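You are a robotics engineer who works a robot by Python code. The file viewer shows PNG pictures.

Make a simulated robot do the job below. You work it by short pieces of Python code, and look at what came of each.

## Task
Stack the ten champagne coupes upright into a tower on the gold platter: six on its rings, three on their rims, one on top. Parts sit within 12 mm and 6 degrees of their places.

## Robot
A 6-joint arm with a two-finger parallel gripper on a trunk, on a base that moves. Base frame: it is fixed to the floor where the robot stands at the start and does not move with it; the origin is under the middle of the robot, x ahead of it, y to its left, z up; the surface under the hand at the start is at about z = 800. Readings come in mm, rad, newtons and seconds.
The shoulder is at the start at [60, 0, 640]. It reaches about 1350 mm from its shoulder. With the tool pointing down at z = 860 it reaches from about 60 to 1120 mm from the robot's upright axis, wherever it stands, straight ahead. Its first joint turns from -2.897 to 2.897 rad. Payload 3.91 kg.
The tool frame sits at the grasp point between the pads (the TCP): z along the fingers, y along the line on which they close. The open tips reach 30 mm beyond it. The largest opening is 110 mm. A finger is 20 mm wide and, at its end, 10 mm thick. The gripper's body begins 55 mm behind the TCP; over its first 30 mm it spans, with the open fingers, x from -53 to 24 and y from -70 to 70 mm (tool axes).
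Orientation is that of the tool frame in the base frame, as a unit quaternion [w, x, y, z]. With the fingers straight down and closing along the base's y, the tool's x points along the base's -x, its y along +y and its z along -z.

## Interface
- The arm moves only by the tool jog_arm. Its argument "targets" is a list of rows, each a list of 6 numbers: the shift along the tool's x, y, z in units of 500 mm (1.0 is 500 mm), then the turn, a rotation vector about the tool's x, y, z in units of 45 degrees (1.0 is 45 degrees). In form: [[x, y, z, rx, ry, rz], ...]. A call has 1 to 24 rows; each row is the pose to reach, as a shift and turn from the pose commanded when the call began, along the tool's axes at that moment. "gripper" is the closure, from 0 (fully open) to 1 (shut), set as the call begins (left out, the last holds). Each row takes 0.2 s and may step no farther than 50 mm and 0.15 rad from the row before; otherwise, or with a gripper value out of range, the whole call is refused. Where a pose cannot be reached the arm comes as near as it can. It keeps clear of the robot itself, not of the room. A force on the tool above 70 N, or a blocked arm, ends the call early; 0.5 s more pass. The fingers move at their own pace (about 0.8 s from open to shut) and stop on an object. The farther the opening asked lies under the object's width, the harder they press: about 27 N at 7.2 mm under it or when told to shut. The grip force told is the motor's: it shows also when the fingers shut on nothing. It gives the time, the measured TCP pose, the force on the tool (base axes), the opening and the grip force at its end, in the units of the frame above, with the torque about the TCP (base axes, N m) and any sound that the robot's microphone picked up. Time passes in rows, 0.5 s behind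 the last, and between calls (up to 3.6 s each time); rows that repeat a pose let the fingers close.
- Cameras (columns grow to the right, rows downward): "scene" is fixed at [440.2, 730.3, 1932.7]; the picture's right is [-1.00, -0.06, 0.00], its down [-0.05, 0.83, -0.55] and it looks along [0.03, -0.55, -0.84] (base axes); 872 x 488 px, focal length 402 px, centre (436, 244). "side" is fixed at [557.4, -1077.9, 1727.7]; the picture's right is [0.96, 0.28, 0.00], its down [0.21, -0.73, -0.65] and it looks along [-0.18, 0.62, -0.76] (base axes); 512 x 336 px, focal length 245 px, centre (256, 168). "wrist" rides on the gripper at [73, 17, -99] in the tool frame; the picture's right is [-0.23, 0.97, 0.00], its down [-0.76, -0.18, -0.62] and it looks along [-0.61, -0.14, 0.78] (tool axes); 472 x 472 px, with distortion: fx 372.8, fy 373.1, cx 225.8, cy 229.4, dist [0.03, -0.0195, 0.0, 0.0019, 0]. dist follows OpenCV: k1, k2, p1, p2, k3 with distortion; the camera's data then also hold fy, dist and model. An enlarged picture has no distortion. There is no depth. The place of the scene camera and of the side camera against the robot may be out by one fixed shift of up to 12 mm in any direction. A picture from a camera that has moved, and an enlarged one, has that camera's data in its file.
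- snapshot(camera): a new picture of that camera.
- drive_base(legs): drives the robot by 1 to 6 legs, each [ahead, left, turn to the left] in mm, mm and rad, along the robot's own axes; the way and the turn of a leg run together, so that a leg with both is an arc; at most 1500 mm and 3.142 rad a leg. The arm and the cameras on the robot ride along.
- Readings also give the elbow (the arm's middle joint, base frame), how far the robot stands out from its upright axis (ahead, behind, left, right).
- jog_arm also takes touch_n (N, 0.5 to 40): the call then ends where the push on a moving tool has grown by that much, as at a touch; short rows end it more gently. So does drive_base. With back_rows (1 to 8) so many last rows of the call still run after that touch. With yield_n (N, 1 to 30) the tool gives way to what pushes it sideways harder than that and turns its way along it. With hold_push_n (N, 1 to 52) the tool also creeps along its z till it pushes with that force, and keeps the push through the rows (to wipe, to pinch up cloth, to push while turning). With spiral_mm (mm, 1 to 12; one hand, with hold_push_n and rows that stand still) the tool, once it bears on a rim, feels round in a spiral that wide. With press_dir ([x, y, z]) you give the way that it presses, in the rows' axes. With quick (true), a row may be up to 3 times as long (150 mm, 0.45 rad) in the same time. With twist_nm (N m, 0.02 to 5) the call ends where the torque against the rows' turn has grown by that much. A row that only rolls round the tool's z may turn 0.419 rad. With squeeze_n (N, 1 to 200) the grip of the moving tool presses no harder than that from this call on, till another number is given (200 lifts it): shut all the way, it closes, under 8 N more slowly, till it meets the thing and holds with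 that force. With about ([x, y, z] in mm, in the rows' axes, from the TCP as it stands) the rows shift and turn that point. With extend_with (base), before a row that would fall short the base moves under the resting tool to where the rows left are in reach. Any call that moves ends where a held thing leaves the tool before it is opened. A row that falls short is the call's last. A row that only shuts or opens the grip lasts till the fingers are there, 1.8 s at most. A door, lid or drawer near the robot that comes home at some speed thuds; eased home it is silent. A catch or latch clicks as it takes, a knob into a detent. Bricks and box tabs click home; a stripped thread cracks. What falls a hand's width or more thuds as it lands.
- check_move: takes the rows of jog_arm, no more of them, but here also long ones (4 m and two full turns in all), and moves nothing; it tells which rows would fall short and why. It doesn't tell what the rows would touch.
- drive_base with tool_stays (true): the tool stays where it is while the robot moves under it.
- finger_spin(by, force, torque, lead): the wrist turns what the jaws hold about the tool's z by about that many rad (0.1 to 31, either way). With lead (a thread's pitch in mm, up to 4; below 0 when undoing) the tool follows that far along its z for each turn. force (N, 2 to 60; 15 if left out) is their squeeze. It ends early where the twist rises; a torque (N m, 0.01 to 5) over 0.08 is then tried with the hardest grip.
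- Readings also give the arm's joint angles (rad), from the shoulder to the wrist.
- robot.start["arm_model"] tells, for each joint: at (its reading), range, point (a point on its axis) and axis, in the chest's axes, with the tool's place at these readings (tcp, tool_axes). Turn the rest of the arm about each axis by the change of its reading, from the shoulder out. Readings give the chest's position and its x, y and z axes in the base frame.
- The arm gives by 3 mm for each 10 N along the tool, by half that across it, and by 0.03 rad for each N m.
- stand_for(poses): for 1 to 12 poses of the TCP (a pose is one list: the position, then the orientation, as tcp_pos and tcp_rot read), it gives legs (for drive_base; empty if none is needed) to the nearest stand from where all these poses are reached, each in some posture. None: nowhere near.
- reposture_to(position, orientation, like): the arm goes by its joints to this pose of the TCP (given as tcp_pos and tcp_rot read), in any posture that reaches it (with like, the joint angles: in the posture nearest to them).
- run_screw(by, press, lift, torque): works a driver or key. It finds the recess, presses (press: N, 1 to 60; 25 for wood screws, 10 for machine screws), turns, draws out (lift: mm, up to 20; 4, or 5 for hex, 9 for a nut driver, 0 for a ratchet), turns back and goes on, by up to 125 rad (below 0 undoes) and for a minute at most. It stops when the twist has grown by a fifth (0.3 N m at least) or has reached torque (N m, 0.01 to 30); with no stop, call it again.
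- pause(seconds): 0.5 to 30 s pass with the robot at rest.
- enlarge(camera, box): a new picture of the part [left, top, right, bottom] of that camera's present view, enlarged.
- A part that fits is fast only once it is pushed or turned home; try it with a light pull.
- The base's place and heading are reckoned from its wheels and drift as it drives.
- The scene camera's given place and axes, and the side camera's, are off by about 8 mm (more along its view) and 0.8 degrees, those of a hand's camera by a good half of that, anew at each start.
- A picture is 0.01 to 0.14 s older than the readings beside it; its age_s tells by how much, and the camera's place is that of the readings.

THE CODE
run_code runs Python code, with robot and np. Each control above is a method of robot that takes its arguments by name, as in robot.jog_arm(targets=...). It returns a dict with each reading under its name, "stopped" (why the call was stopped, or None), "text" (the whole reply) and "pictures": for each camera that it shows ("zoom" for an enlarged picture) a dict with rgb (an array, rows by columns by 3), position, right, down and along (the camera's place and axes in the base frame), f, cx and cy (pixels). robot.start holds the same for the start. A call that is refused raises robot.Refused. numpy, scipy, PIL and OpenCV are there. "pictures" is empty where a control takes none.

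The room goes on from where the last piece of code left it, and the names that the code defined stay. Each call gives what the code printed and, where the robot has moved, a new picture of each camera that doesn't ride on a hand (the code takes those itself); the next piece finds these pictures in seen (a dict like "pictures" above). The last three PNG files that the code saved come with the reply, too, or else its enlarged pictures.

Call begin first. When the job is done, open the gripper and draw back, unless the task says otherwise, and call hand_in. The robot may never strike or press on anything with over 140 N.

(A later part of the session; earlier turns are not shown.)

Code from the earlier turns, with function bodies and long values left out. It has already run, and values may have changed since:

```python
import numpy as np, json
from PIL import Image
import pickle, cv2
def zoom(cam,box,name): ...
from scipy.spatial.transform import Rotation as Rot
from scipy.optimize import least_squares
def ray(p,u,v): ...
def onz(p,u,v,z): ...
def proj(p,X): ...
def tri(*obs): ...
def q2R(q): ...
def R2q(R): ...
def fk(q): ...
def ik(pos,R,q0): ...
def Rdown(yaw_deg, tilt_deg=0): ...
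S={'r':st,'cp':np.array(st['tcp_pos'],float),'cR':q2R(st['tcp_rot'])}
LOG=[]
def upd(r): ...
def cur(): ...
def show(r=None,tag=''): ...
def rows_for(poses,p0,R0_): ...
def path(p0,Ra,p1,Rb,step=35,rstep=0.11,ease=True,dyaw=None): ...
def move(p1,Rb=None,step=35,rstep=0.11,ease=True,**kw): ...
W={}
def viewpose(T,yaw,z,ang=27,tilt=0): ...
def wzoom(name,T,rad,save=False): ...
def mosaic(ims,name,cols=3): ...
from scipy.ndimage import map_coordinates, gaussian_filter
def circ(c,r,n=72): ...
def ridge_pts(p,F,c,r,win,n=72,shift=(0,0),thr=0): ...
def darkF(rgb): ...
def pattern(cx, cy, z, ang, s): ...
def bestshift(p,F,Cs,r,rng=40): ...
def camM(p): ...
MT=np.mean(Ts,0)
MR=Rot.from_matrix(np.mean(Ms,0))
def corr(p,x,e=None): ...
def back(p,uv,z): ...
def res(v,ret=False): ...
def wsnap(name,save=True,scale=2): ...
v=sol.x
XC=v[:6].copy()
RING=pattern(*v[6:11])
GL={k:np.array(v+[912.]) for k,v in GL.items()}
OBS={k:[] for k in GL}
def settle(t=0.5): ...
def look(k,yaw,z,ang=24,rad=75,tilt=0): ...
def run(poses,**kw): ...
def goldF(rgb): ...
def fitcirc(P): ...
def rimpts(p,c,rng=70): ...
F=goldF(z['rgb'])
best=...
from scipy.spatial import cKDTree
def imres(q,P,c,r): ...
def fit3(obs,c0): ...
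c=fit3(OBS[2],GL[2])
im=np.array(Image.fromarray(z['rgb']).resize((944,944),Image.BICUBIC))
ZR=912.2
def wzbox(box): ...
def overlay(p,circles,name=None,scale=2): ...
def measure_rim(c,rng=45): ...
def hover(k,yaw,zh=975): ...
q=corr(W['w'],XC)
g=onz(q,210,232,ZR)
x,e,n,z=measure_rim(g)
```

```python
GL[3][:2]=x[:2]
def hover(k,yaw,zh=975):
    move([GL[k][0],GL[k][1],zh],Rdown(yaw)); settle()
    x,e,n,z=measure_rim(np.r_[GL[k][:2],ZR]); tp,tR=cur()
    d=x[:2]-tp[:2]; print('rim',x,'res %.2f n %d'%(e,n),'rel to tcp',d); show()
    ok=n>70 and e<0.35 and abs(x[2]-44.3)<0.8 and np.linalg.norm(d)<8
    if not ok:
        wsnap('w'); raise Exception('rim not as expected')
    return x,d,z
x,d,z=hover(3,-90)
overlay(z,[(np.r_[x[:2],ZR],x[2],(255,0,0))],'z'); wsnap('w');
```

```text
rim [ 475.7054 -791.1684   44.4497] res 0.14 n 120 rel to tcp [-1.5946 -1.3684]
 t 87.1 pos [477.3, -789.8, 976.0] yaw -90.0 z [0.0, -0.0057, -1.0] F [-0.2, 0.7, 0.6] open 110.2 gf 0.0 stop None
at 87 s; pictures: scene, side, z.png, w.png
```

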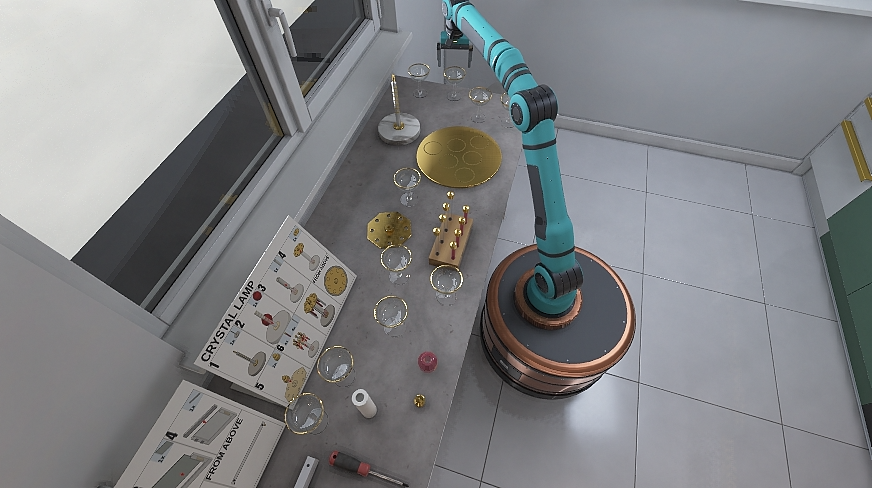

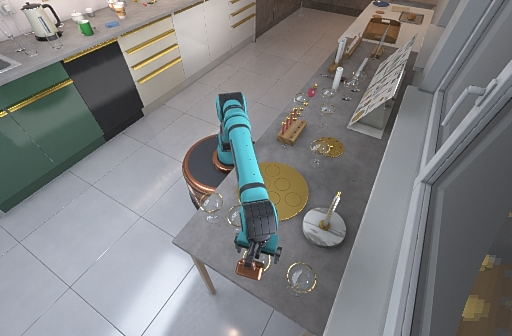

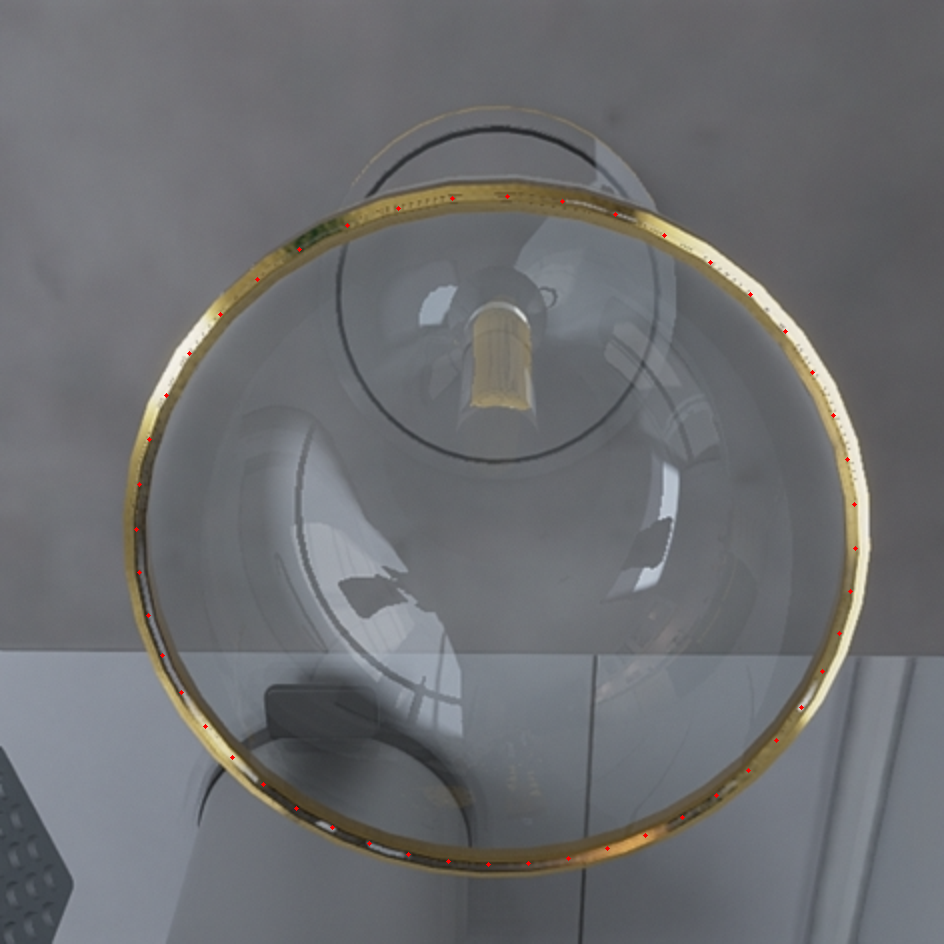

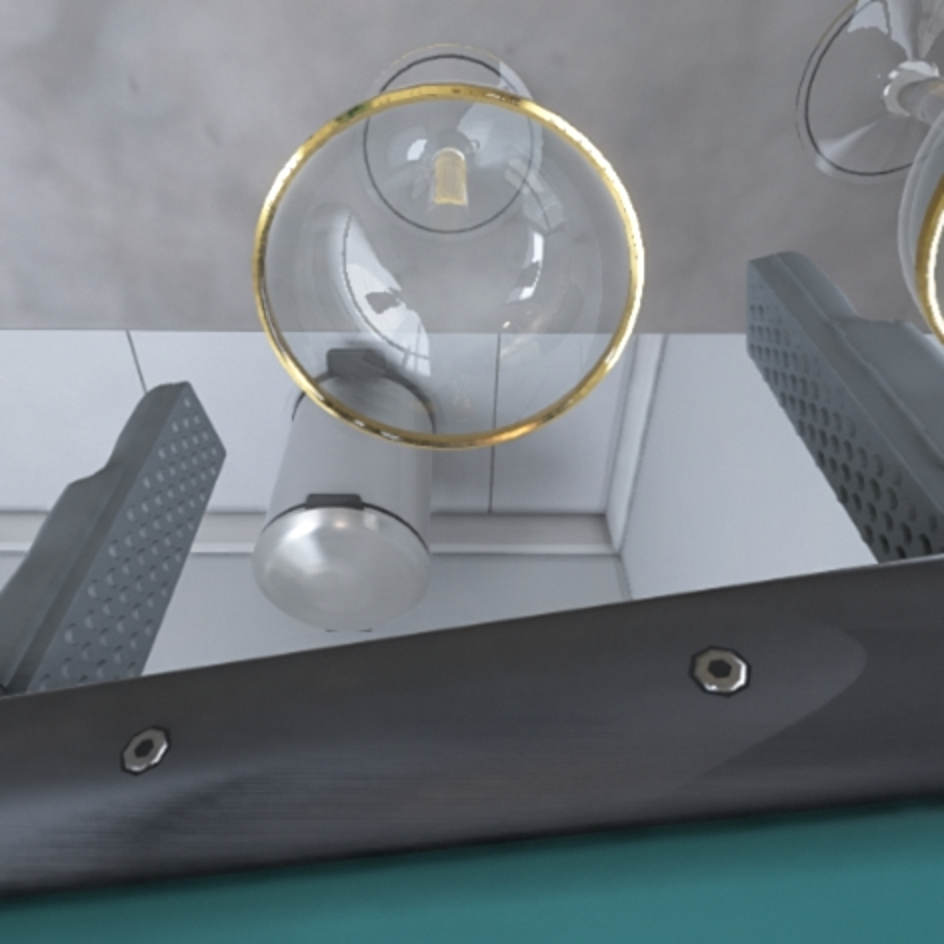

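```python
def settle(t=0.5,a=0.3):
    r=upd(robot.pause(seconds=t)); p,R=cur()
    S['cp']=S['cp']+a*(p-S['cp']); S['cR']=Rot.from_rotvec(a*(R*S['cR'].inv()).as_rotvec())*S['cR']
    return r
def rel_rim(zr=None,rng=24):
    # rim near the TCP: returns centre in world (with free height from the known radius)
    tp,tR=cur(); c=np.r_[tp[:2],tp[2]-8 if zr is None else zr]
    wsnap('t',False); z=wzbox([20,0,440,420]); x,e,n=rimpts(z,c,rng); return x,e,n,z
ZG=920.
move(np.r_[S['cp'][:2]+d,950],Rdown(-90)); settle(); show()
r=move(np.r_[S['cp'][:2],ZG],Rdown(-90),step=5,ease=False,touch_n=3); settle(); show()
x,e,n,z=rel_rim(ZR); print(x,e,n,'rel',x[:2]-cur()[0][:2])
overlay(z,[(np.r_[x[:2],ZR],x[2],(255,0,0))],'z');
```

```text
t 88.4 pos [477.2, -791.0, 950.7] yaw -90.0 z [0.0, -0.0057, -1.0] F [-0.1, -0.1, 0.1] open 110.2 gf 0.2 stop None
 t 90.7 pos [477.3, -790.7, 920.0] yaw -90.0 z [0.0, -0.0057, -1.0] F [0.5, -0.3, 0.2] open 110.2 gf 0.1 stop None
[ 475.2117 -789.961    44.328 ] 0.16500603161633265 120 rel [-2.0883  0.739 ]
at 91 s; pictures: scene, side, z.png
```

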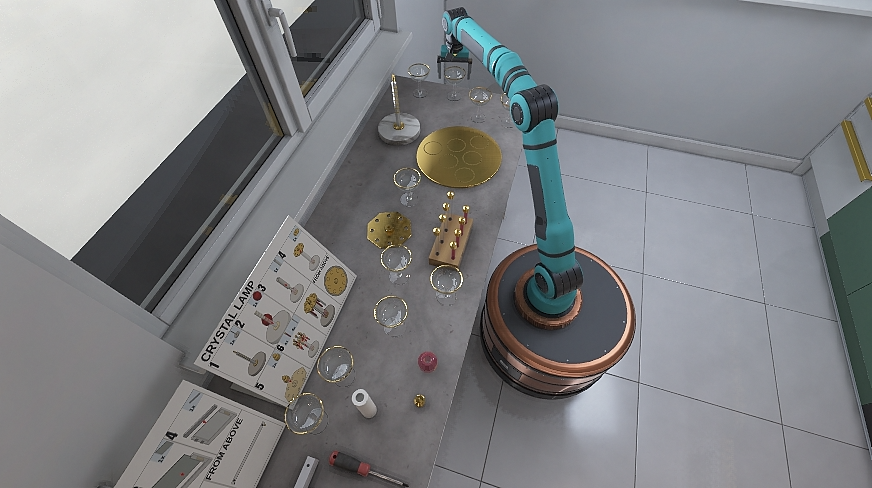

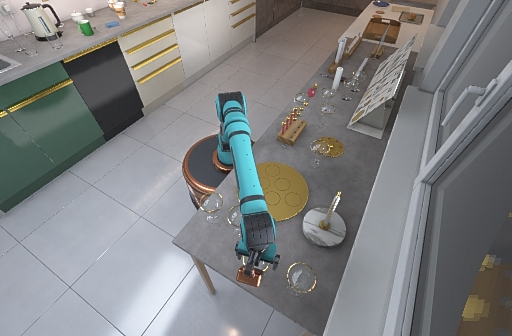

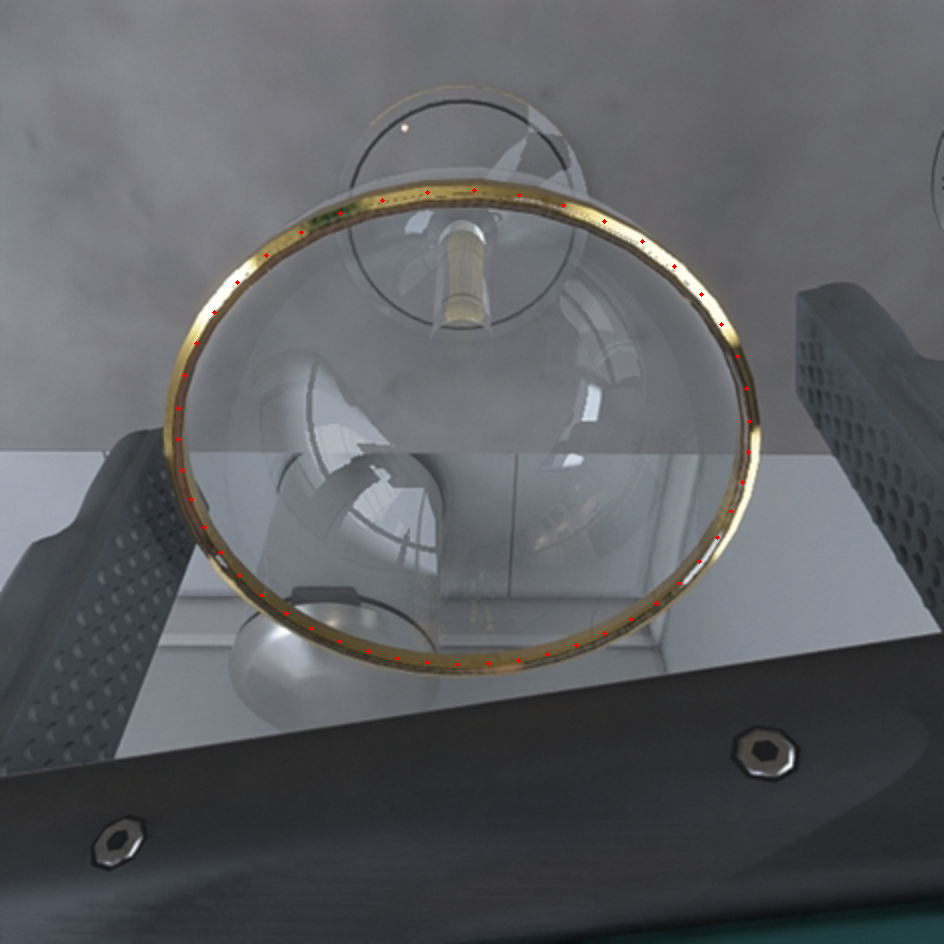

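```python
for l in LOG[-6:]: print(l['time'],l['tcp_pos'],l['tcp_rot'],l['joint angles'])
for it in range(3):
    d=x[:2]-cur()[0][:2]
    if np.linalg.norm(d)<0.6: break
    move(np.r_[S['cp'][:2]+d,ZG],Rdown(-90)); r=settle(); show(); print(r['joint angles'])
    x,e,n,z=rel_rim(ZR); print(x,e,n,'rel',x[:2]-cur()[0][:2])
```

```text
86.6 [477.6, -789.6, 976.1] [0.002, 0.707, 0.707, -0.001] [1.084, 0.532, 0.0, 1.018, 0.0, 1.583, 0.485]
87.1 [477.3, -789.8, 976.0] [0.002, 0.707, 0.707, -0.002] [1.084, 0.532, 0.0, 1.018, -0.002, 1.583, 0.485]
87.9 [477.2, -791.1, 950.9] [0.002, 0.707, 0.707, -0.001] [1.086, 0.529, 0.0, 1.068, 0.0, 1.534, 0.483]
88.4 [477.2, -791.0, 950.7] [0.002, 0.707, 0.707, -0.002] [1.086, 0.529, 0.0, 1.068, -0.002, 1.534, 0.483]
90.2 [477.4, -790.8, 919.8] [0.002, 0.707, 0.707, -0.002] [1.086, 0.527, 0.0, 1.124, -0.002, 1.48, 0.483]
90.7 [477.3, -790.7, 920.0] [0.002, 0.707, 0.707, -0.002] [1.086, 0.527, 0.0, 1.124, -0.002, 1.48, 0.483]
 t 91.9 pos [474.1, -790.2, 920.2] yaw -90.0 z [0.0, -0.0057, -1.0] F [0.2, 0.2, 0.3] open 110.2 gf 0.0 stop None
[1.087, 0.524, 0.0, 1.131, -0.002, 1.477, 0.482]
[ 475.529  -789.3326   44.1407] 0.21361943599147182 120 rel [1.429  0.8674]
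 t 93.0 pos [475.5, -789.1, 921.2] yaw -90.0 z [0.0, -0.0057, -1.0] F [0.8, 0.3, 0.5] open 110.2 gf 0.1 stop None
[1.087, 0.522, 0.0, 1.133, -0.002, 1.477, 0.482]
[ 476.0462 -792.0692   44.9542] 0.1905307375156866 120 rel [ 0.5462 -2.9692]
 t 94.2 pos [476.3, -791.7, 919.0] yaw -90.0 z [-0.0014, 0.0042, -1.0] F [-0.6, -0.2, 0.4] open 110.2 gf 0.0 stop None
[1.087, 0.532, 0.0, 1.119, 0.002, 1.491, 0.48]
[ 474.8329 -790.5618   44.0267] 0.17116633168856765 120 rel [-1.4671  1.1382]
at 94 s; pictures: scene, side, 123_zoom.png, 127_zoom.png, 131_zoom.png
```

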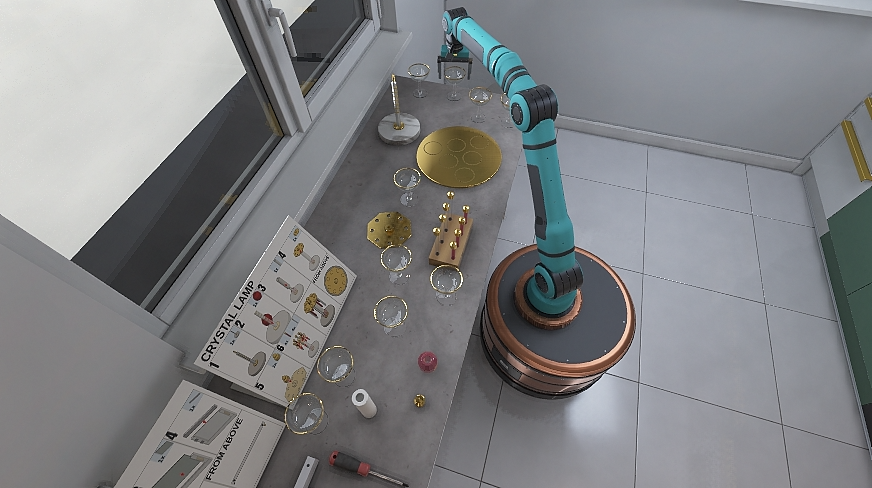

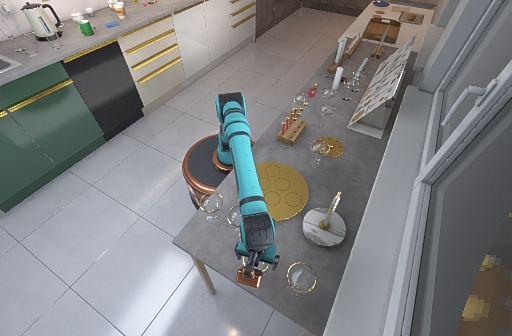

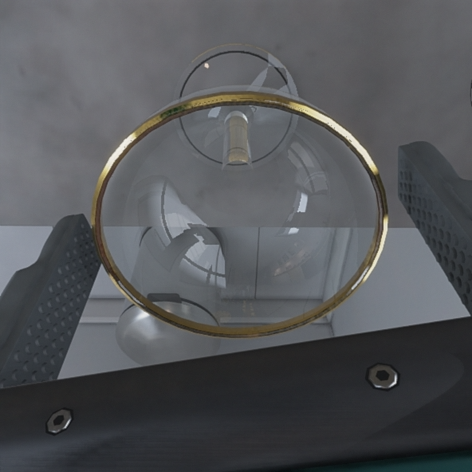

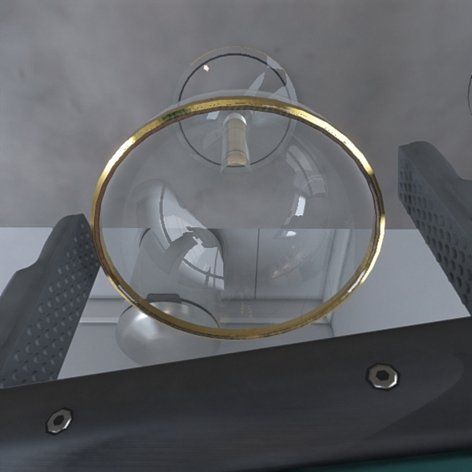

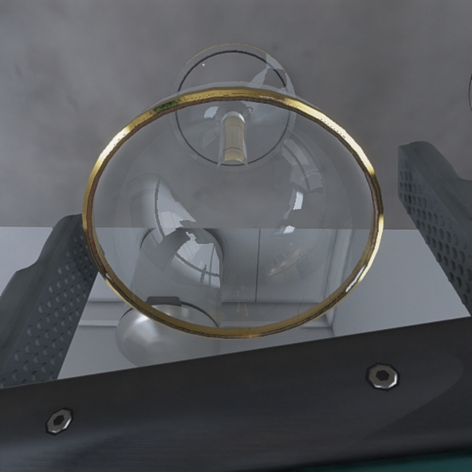

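```python
def settle(t=0.5,a=0.0):
    r=upd(robot.pause(seconds=t)); p,R=cur()
    S['cp']=S['cp']+a*(p-S['cp']); S['cR']=Rot.from_rotvec(a*(R*S['cR'].inv()).as_rotvec())*S['cR']
    return r
# exact nominal mount from settled pictures
_T=[];_M=[]
for p in [z,W['t']]+[o for k in OBS for o in OBS[k]]:
    tp,tR=p['tcp']; _T.append(tR.inv().apply(np.array(p['position'])-tp)); _M.append(tR.as_matrix().T@camM(p))
print(np.mean(_T,0),np.std(_T,0),MT,(Rot.from_matrix(np.mean(_M,0))*MR.inv()).as_rotvec())
MT0=np.mean(_T,0); MR0=Rot.from_matrix(np.mean(_M,0))
def toolcam(p):
    q=dict(p); q['position']=MT0+XC[:3]; M=(Rot.from_rotvec(XC[3:6])*MR0).as_matrix(); q['right'],q['down'],q['along']=M.T; return q
def goldF2(rgb):
    a=rgb.astype(float); y=(a[...,0]+a[...,1])/2-a[...,2]+4
    g=a.mean(2); br=np.clip(g-185,0,60)
    return gaussian_filter(np.clip(np.maximum(y,br),0,18),0.8)
def tool_rim(p,c0=(0,0,8),win=22):
    q=toolcam(p); F=goldF2(p['rgb']); c=np.array(c0,float)
    for it in range(3):
        P=ridge_pts(q,F,c,44.2,win,n=120,thr=12)
        s=least_squares(lambda v:imres(q,P,v,44.2),c,loss='cauchy',f_scale=0.7,diff_step=None,x_scale=1.0); c=s.x
    return c,float(np.median(abs(s.fun))),len(P),P
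def inhand(c0=(0,0,8),name=None):
    z=wzbox([20,0,440,420]); c,e,n,P=tool_rim(z,c0)
    if name:
        im=np.array(Image.fromarray(z['rgb']).resize((944,944),Image.BICUBIC))
        for u,v_ in P: cv2.circle(im,(int(u*2+1),int(v_*2+1)),2,(255,0,0),-1)
        for u,v_ in proj(toolcam(z),circ(c+[0,0,112],33,48)): cv2.circle(im,(int(u*2+1),int(v_*2+1)),2,(0,255,0),-1)
        Image.fromarray(im).save(name+'.png')
    print('rim in tool',c.round(2),'res %.2f n %d'%(e,n)); return c,e,n,z
c,e,n,z0=inhand(name='z0')
```

```text
[ 72.4901  16.7229 -98.3085] [1.0971 0.599  0.845 ] [ 73.0307  17.3148 -99.4327] [-0.0001  0.0007 -0.0001]
rim in tool [ 2.31 -1.18  6.54] res 0.36 n 120
at 94 s; pictures: z0.png
```

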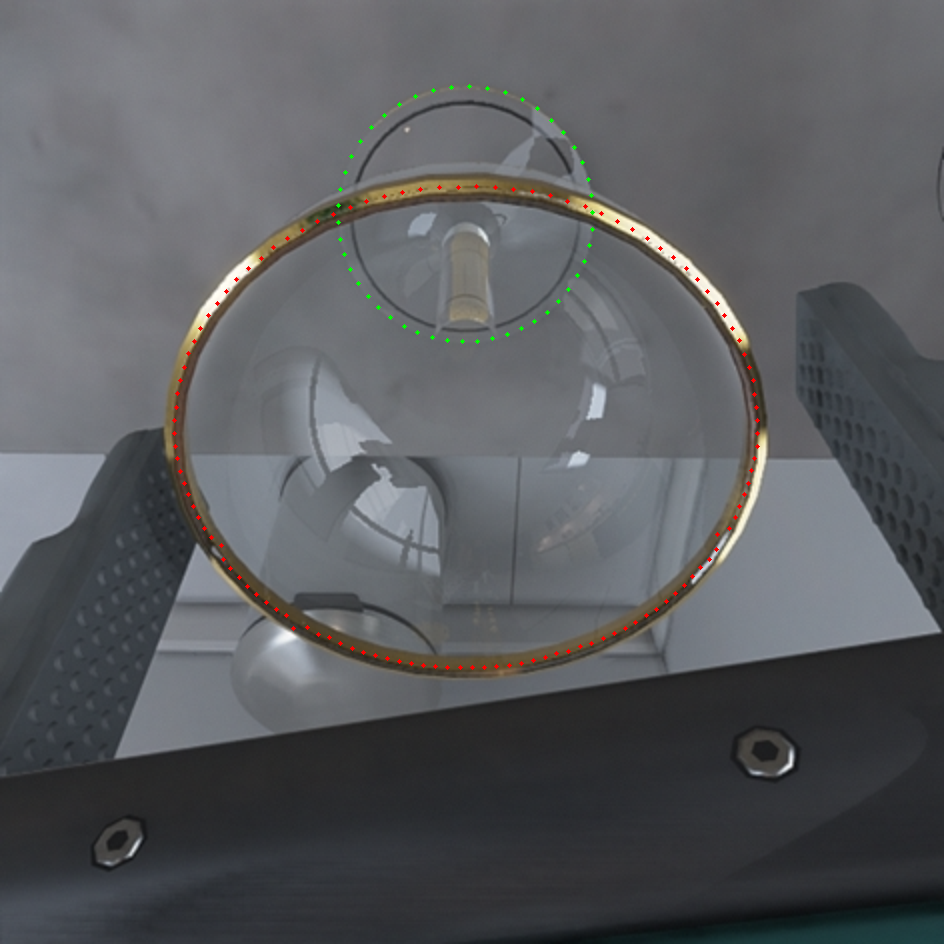

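```python
MT0=np.array([72.8,17.0,-98.9])
def hold(n=2,**kw): return run([(S['cp'],S['cR'])]*n,**kw)
F0=settle(1.5); print(F0['text'].split('\n')[4])
r=hold(8,gripper=1,squeeze_n=7); show(); 
r=settle(1.0); show(); print(r['text'])
c,e,n,z1=inhand(name='z1')
```

```text
mean force: [0.07, -0.03, -0.21]
 t 98.9 pos [476.9, -792.5, 919.5] yaw -90.0 z [0.0, 0.0057, -1.0] F [-0.2, -0.2, 0.1] open 89.6 gf 7.5 stop None
 t 99.9 pos [476.9, -792.5, 919.5] yaw -90.0 z [0.0, 0.0057, -1.0] F [0.9, -0.3, 0.0] open 89.6 gf 7.4 stop None
time: 99.9
tcp_pos: [476.9, -792.5, 919.5]
tcp_rot: [-0.002, 0.707, 0.707, 0.002]
wrist_force: [0.9, -0.3, 0.0]
mean force: [0.14, 0.42, 0.08]
ft_torque: [-0.03, -0.03, 0.02]
opening: 89.6
gripper_force: 7.4
joint angles: [1.089, 0.534, 0.0, 1.115, 0.003, 1.492, 0.48]
elbow: [217.8, -298.9, 1123.2]
robot x, y, heading: [-0.0, 3.2, 0.002]
stands out: [536.0, 305.0, 305.0, 905.0]
chest position: [62.2, -3.0, 638.8]
chest axes: [[1.0, 0.0, -0.0031], [0.0, 1.0, 0.0041], [0.0031, -0.0041, 1.0]]
rim in tool [3.27 0.38 6.16] res 0.32 n 120
at 100 s; pictures: scene, side, z1.png
```

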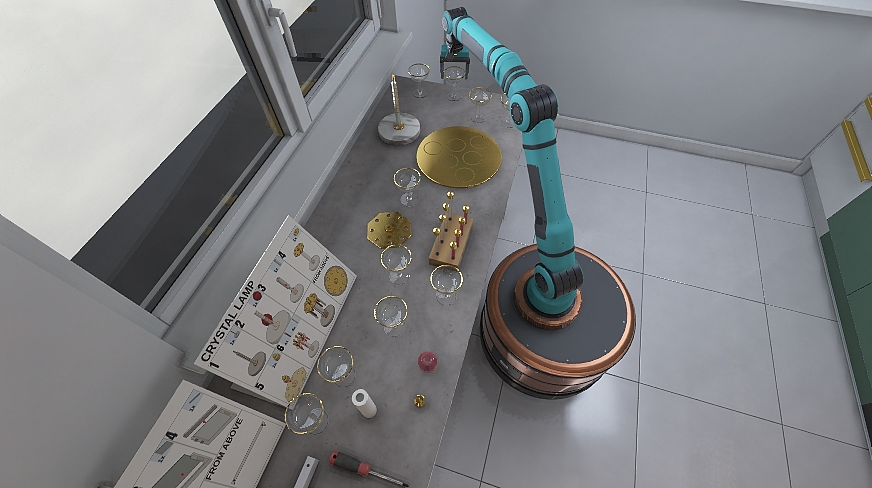

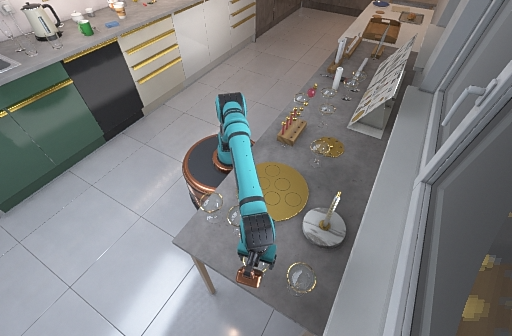

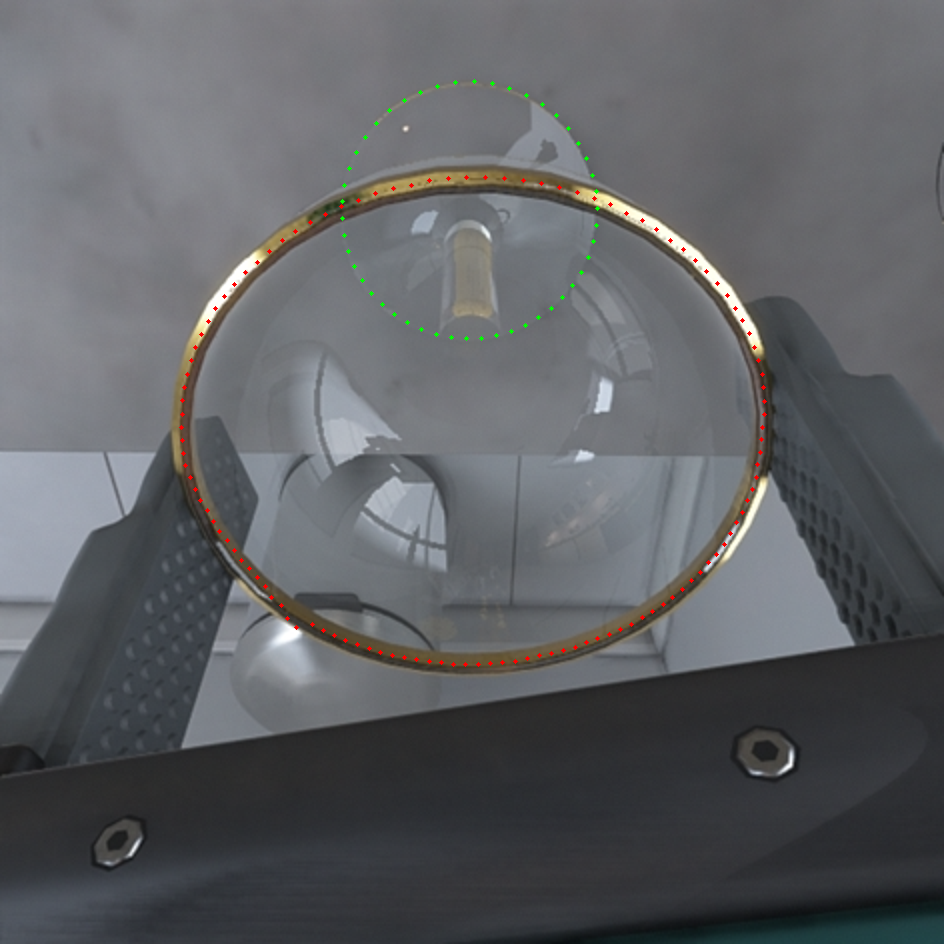

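```python
def meanF(t=1.5):
    r=settle(t); return np.array(r['mean force'])
zp=cur()[0][2]
move(S['cp']+[0,0,12],step=4); f=meanF(); show(); print(f); c,e,n,_=inhand()
move(S['cp']+[0,0,50],step=15); f=meanF(); show(); print(f); c,e,n,z2=inhand(name='z1')
```

```text
t 102.7 pos [476.5, -794.5, 930.0] yaw -90.0 z [-0.0014, 0.0042, -1.0] F [0.3, -0.1, -1.5] open 89.6 gf 7.6 stop None
[-0.07 -0.01 -1.34]
rim in tool [3.26 0.38 6.22] res 0.40 n 120
 t 105.6 pos [475.8, -794.8, 981.5] yaw -90.0 z [-0.0014, 0.0042, -1.0] F [0.0, -0.2, -1.4] open 89.6 gf 7.4 stop None
[ 0.08  0.07 -1.34]
rim in tool [3.24 0.37 6.23] res 0.49 n 120
at 106 s; pictures: scene, side, z1.png
```

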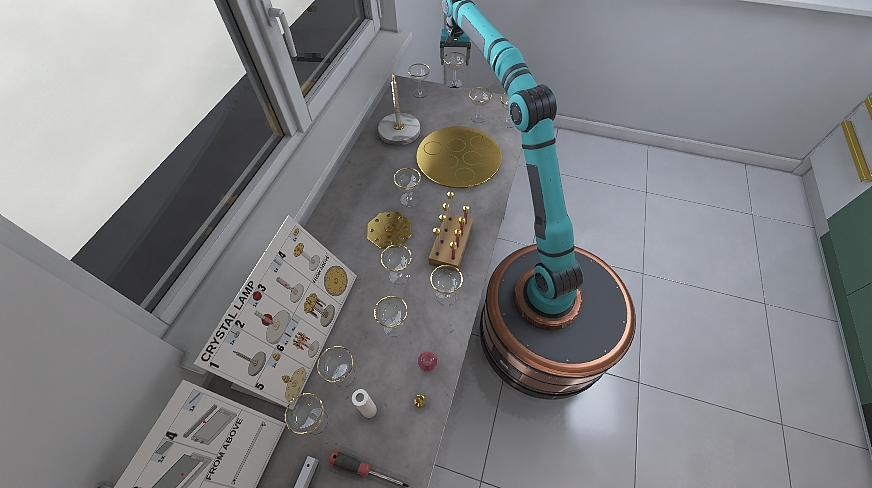

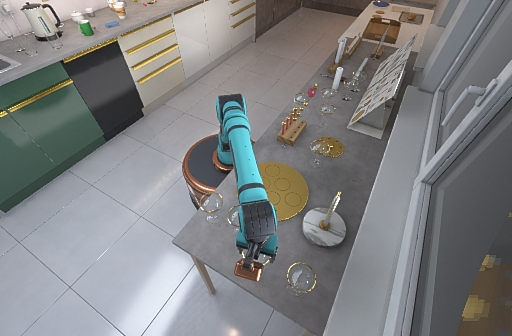

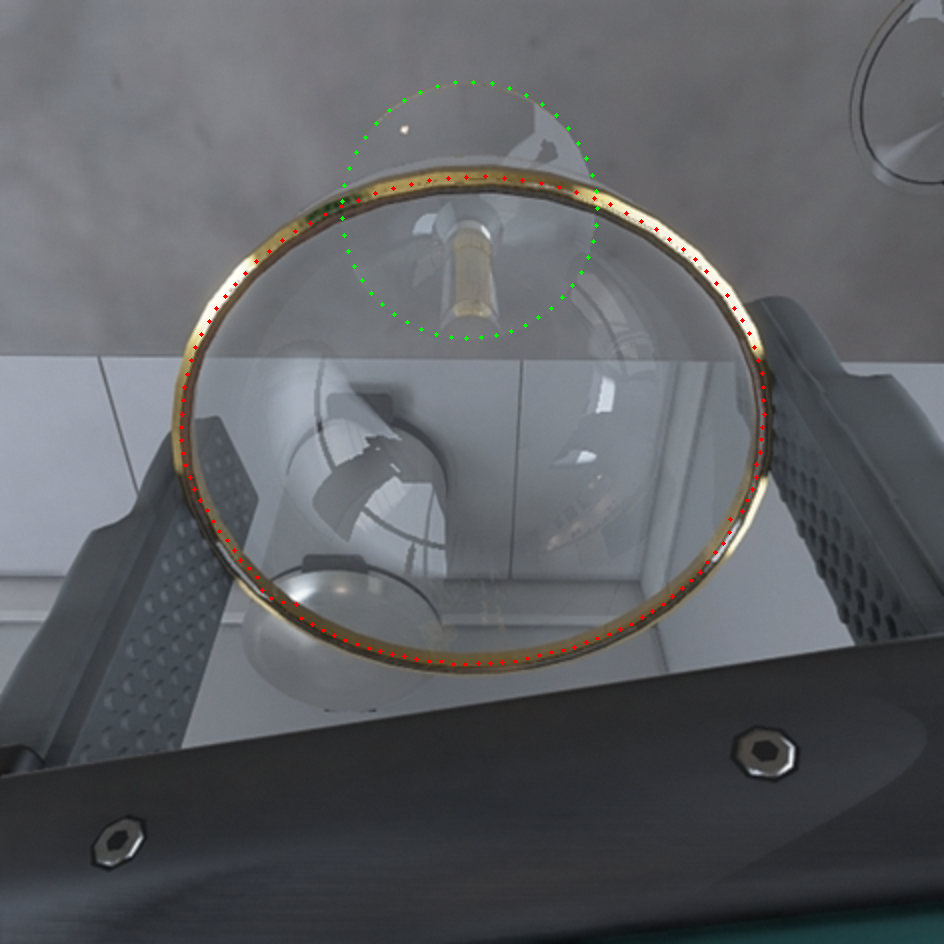

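```python
print(S['cp'],cur()[0])
PAT=v[6:11].copy(); ZP=PAT[2]
SP=95.0
TGT=pattern(PAT[0],PAT[1],ZP,PAT[3],SP)
def toolpose(p):
    M=Rot.from_matrix(camM(p)); tR=M*MR0.inv(); return np.array(p['position'])-tR.apply(MT0),tR
def ringfit(z,which,name=None,extra=[]):
    q=corr(z,XC); F=darkF(z['rgb']); sh=np.zeros(3)
    for win in (10,5):
        Ps=[ridge_pts(q,F,RING[i]+sh,35.84,win,thr=0.05) for i in which]
        B=[back(q,P,ZP) if len(P) else np.zeros((0,3)) for P in Ps]
        s=least_squares(lambda d:np.concatenate([np.linalg.norm(b[:,:2]-RING[i][:2]-d,axis=1)-35.84 for b,i in zip(B,which)]),sh[:2],loss='cauchy',f_scale=0.3)
        sh=np.r_[s.x,0]
    inl=int((abs(s.fun)<0.6).sum())
    print('ring shift',sh[:2].round(2),'inliers',inl,'of',len(s.fun))
    if name: overlay(z,[(RING[i]+sh,35.84,(255,0,0)) for i in which]+extra,name)
    return sh,inl
move([S['cp'][0],S['cp'][1],1060],Rdown(-90),step=25)
CH_=c-[0,0.38,0]
def above(T,yaw,zt,c):
    R=Rdown(yaw); o=R.apply(c); return np.array([T[0]-o[0],T[1]-o[1],zt]),R
move(*above(TGT[5],-137,1060,CH_),step=30); show()
move(*above(TGT[5],-137,975,CH_),step=25); settle(); show()
c,e,n,z=inhand()
tp,tR=toolpose(z); g=tp+tR.apply(c-[0,.38,0]); foot=tp+tR.apply(c+[0,-.38,113]); print('rim',g,'foot',foot,'tgt',TGT[5])
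sh,inl=ringfit(z,[5,3,4],'z',[(foot,33,(0,255,0))])
```

```text
[ 475.8821 -792.1904  981.7   ] [ 475.8 -794.8  981.5]
 t 111.6 pos [478.5, -386.4, 1059.8] yaw -136.8 z [-0.0003, 0.0063, -1.0] F [-0.4, 0.0, -1.4] open 89.6 gf 7.4 stop None
 t 113.7 pos [478.4, -385.6, 975.6] yaw -136.8 z [-0.0003, 0.0063, -1.0] F [-0.3, -0.2, -1.6] open 89.6 gf 7.1 stop None
rim in tool [ 0.02 -0.14  8.39] res 3.95 n 103
rim [ 477.5875 -385.9208  966.2933] foot [ 477.544  -385.1891  853.2957] tgt [ 480.9938 -384.6886  810.3945]
ring shift [0.54 0.98] inliers 160 of 183
at 114 s; pictures: scene, side, z.png
```

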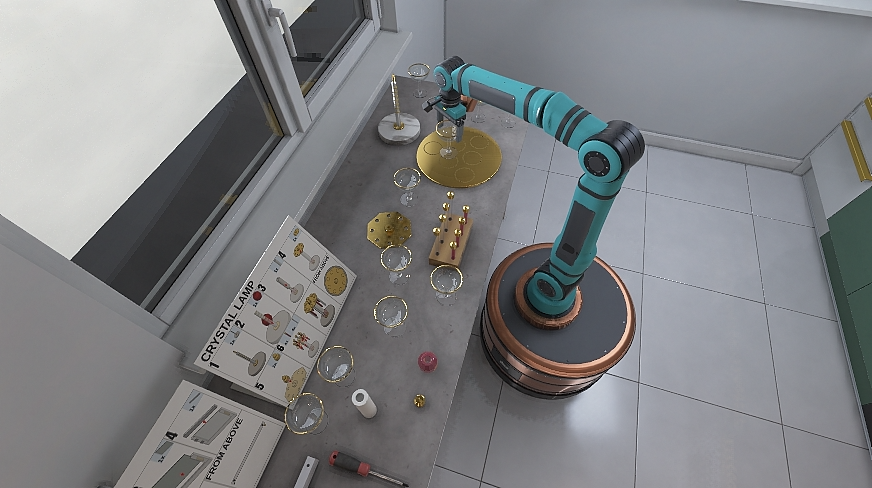

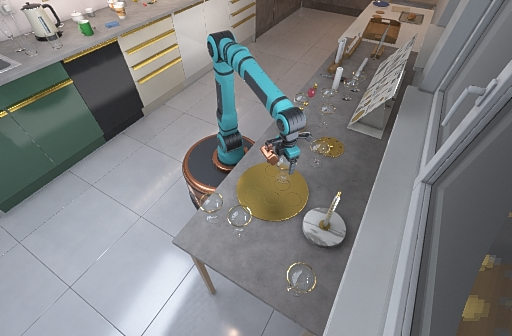

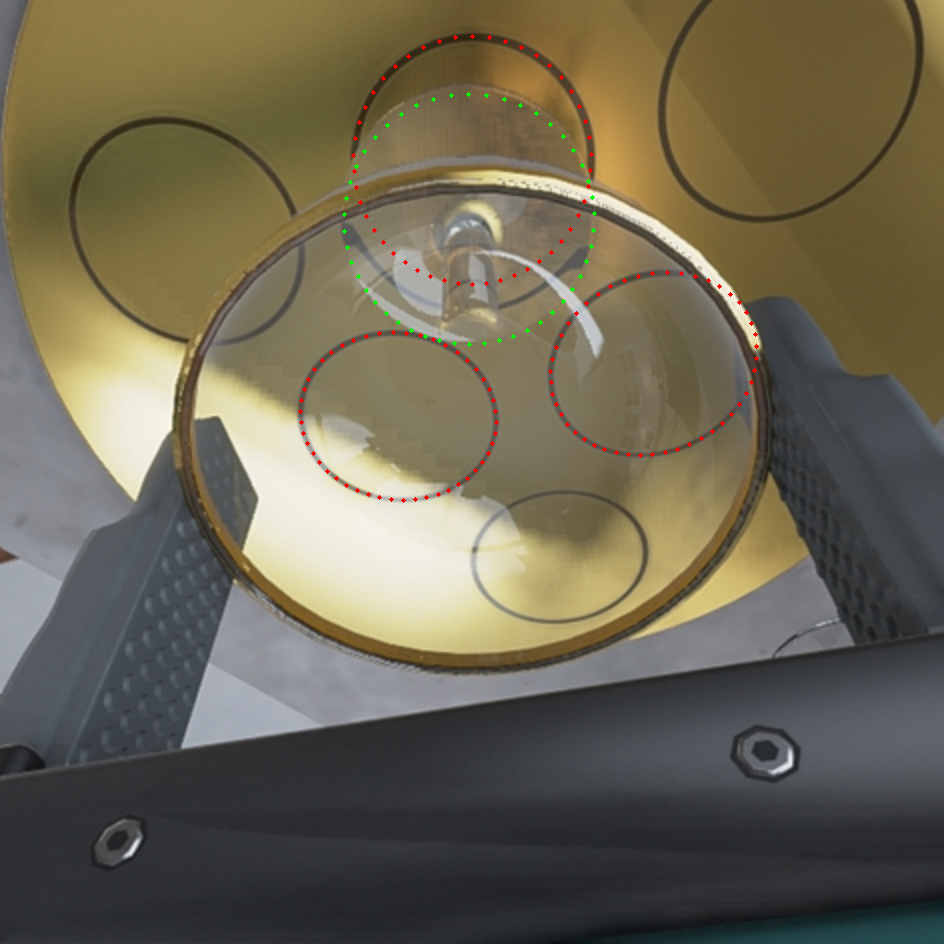

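```python
def place_err(i,which,name=None):
    z=wzbox([20,0,440,420]); tp,tR=toolpose(z); g=tp+tR.apply(CH_); foot=tp+tR.apply(CH_+[0,0,113])
    sh,inl=ringfit(z,which,name,[(foot,33,(0,255,0)),(g,44.2,(0,128,255))])
    d=(TGT[i]+sh-foot); print('foot',foot.round(1),'rim',g.round(1),'to go',d.round(2)); return d,inl,z
d,inl,z=place_err(5,[5,3,4,0,2])
move(np.r_[S['cp'][:2]+d[:2],936],step=12); settle(); show()
d,inl,z=place_err(5,[5,3,4,0,2],'z')
```

```text
ring shift [0.46 0.94] inliers 273 of 298
foot [ 480.2 -383.4  855.5] rim [ 480.3 -384.1  968.5] to go [  1.21  -0.38 -45.07]
 t 115.6 pos [480.5, -388.3, 934.4] yaw -136.8 z [-0.0003, 0.0063, -1.0] F [0.3, 0.8, -1.7] open 89.6 gf 7.4 stop None
ring shift [-0.05  0.75] inliers 277 of 305
foot [ 482.4 -385.2  816.3] rim [ 482.7 -385.8  929.3] to go [-1.49  1.21 -5.91]
at 116 s; pictures: scene, side, z.png
```

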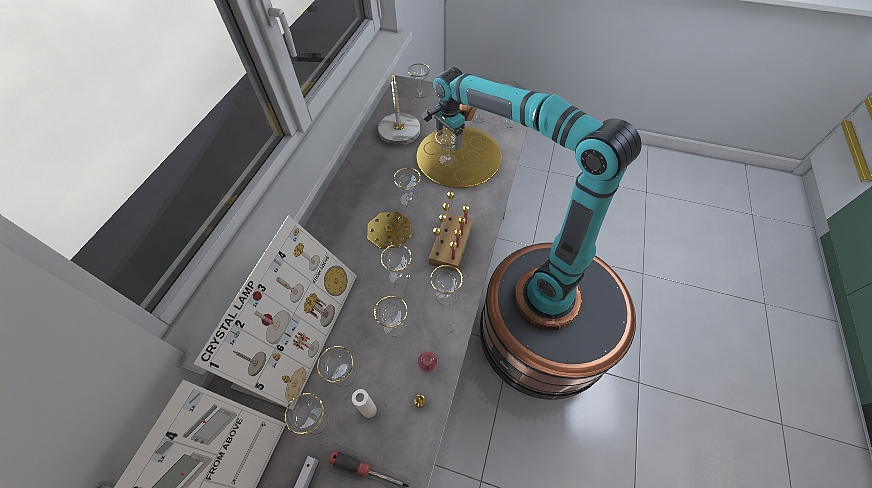

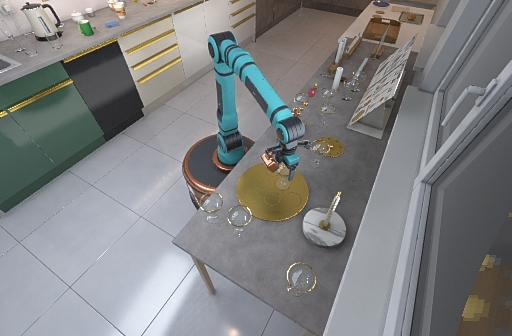

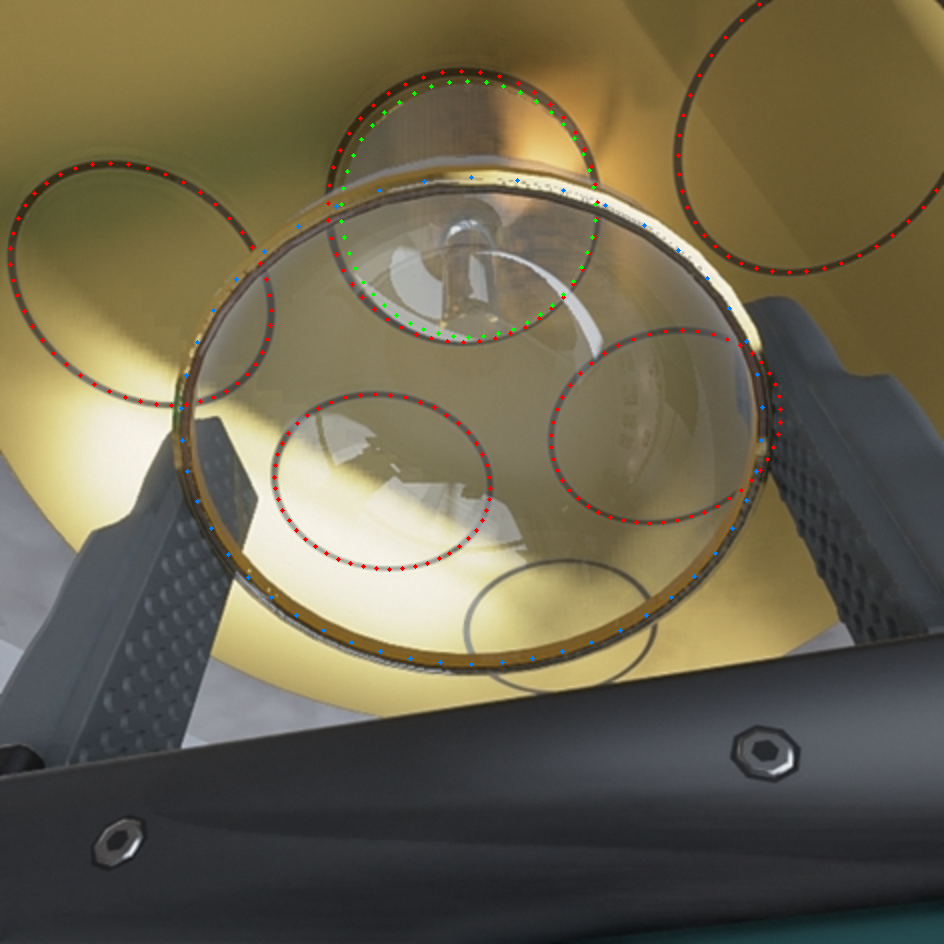

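```python
def trim(errfn,tol=0.8,n=4,g=0.7):
    for it in range(n):
        d,inl,z=errfn()
        if inl<25: raise Exception('poor fit')
        if np.linalg.norm(d[:2])<tol or it==n-1: return d
        if np.linalg.norm(d[:2])>6: raise Exception('large error')
        move(S['cp']+np.r_[g*d[:2],0]); settle()
d=trim(lambda:place_err(5,[5,3,4,0,2]))
def touchdown(maxd=9,step=0.4,tn=1.5):
    n=int(maxd/step); p0=S['cp'].copy(); R=S['cR']
    rows=[[float(x) for x in row] for row in rows_for([(p0-[0,0,step*(i+1)],R) for i in range(n)],p0,R)]
    r=upd(robot.jog_arm(targets=rows,touch_n=tn)); show(); 
    if r['stopped']: S['cp']=np.r_[p0[:2],cur()[0][2]]
    else: S['cp']=p0-[0,0,step*n]
    return r
r=touchdown(); print(r['text']); f=meanF(); print(f); show()
d,inl,z=place_err(5,[5,3,4,0,2],'z')
```

```text
ring shift [-0.05  0.75] inliers 277 of 305
foot [ 482.4 -385.2  816.3] rim [ 482.7 -385.8  929.3] to go [-1.49  1.21 -5.91]
ring shift [1.5  0.38] inliers 255 of 306
foot [ 482.5 -384.6  815.9] rim [ 482.5 -385.3  928.9] to go [ 0.05  0.35 -5.49]
 t 121.5 pos [479.0, -386.8, 929.9] yaw -136.8 z [-0.0003, 0.0063, -1.0] F [-0.3, 0.0, 0.8] open 89.6 gf 7.0 stop stopped in row 21: the force on the tool changed by as much as was asked; the commanded pose now lies on the row's line, as far along as the tool got
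time: 121.5
tcp_pos: [479.0, -386.8, 929.9]
tcp_rot: [-0.003, 0.93, 0.368, 0.001]
wrist_force: [-0.3, 0.0, 0.8]
ft_torque: [-0.01, -0.07, 0.0]
opening: 89.6
gripper_force: 7.0
joint angles: [0.749, -0.031, 0.0, 1.866, 0.003, 1.309, 1.637]
elbow: [80.3, -18.7, 1233.5]
joints allow a turn about the tool's z of: [1.222, -4.538]
robot x, y, heading: [-0.0, 3.2, 0.002]
stands out: [570.0, 305.0, 305.0, 489.0]
chest position: [60.7, -0.6, 638.6]
chest axes: [[1.0, 0.0, -0.0023], [0.0, 1.0, 0.0013], [0.0023, -0.0013, 1.0]]
stopped in row 21: the force on the tool changed by as much as was asked; the commanded pose now lies on the row's line, as far along as the tool got
[-0.08 -0.09  0.55]
 t 123.0 pos [479.1, -386.8, 929.9] yaw -136.8 z [-0.0003, 0.0063, -1.0] F [0.2, -0.9, -0.5] open 89.6 gf 8.0 stop None
ring shift [-0.16  0.07] inliers 276 of 292
foot [ 480.5 -384.7  811.1] rim [ 480.6 -385.2  924.1] to go [ 0.35  0.13 -0.68]
at 123 s; pictures: scene, side, z.png
```

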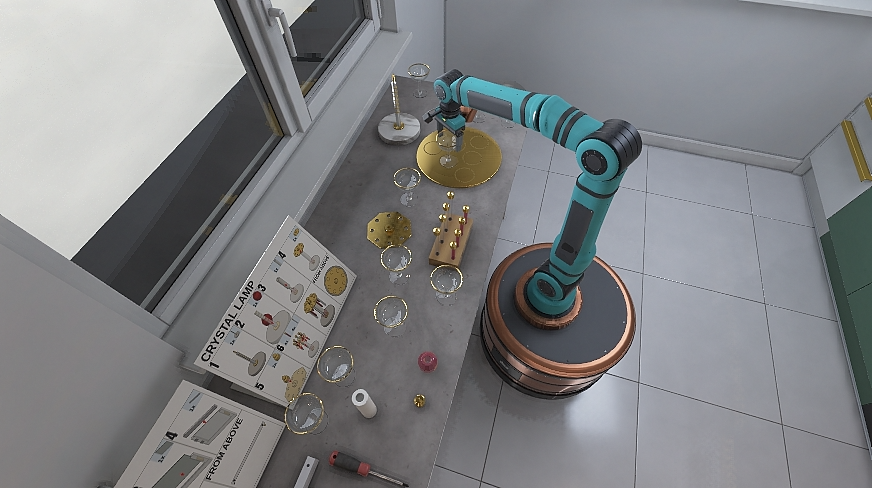

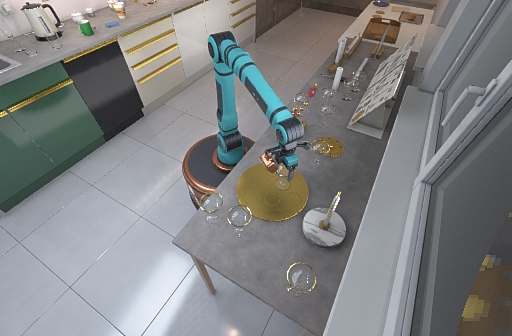

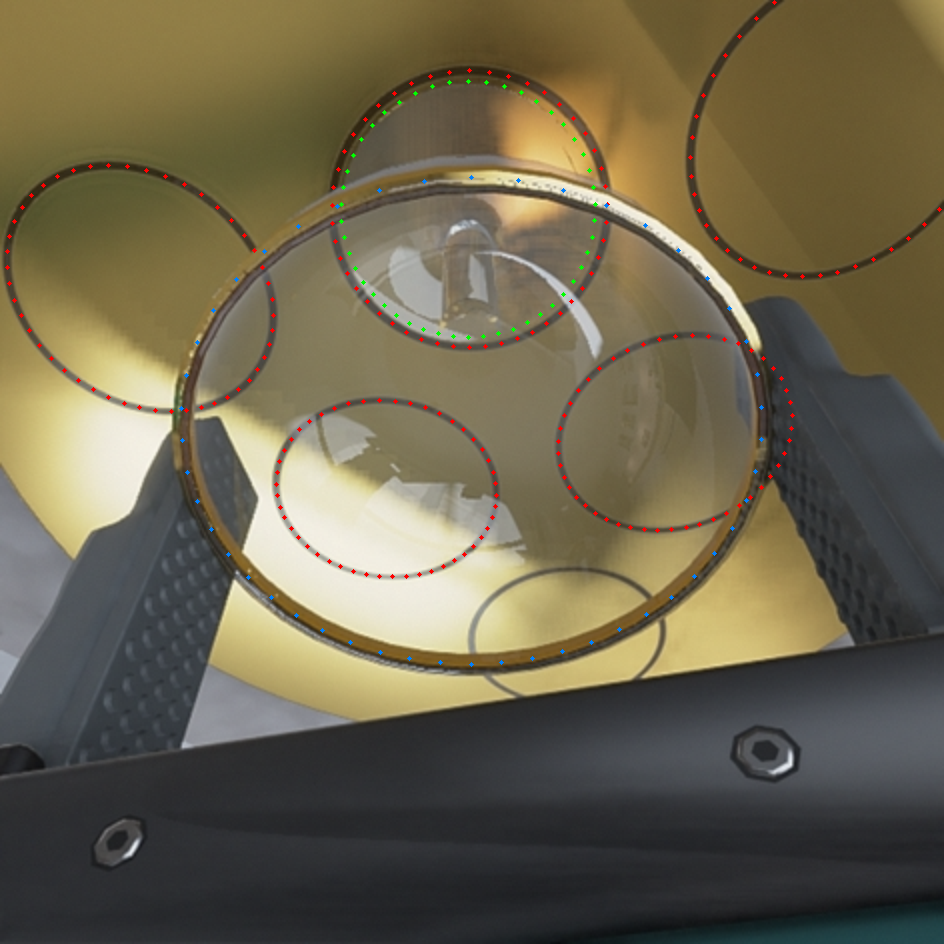

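```python
def release(up=60):
    hold(3,gripper=0.1); hold(3,gripper=0.0); show()
    r=move(S['cp']+[0,0,up],step=12); settle(); show()
release()
wsnap('w')
q=W['w']; z=wzbox([20,0,440,420]); sh,inl=ringfit(z,[3,4,0,2],'z',[(TGT[5]+[0,0,113],44.2,(0,128,255))])
```

```text
t 125.0 pos [479.0, -386.9, 929.0] yaw -136.9 z [0.0045, -0.0004, -1.0] F [0.0, -0.5, -0.3] open 110.0 gf 0.1 stop None
 t 127.5 pos [478.8, -385.2, 988.0] yaw -136.9 z [0.0045, -0.0004, -1.0] F [0.3, -0.2, 0.3] open 110.0 gf 0.1 stop None
ring shift [-0.33 -0.27] inliers 238 of 253
at 127 s; pictures: scene, side, w.png, z.png
```

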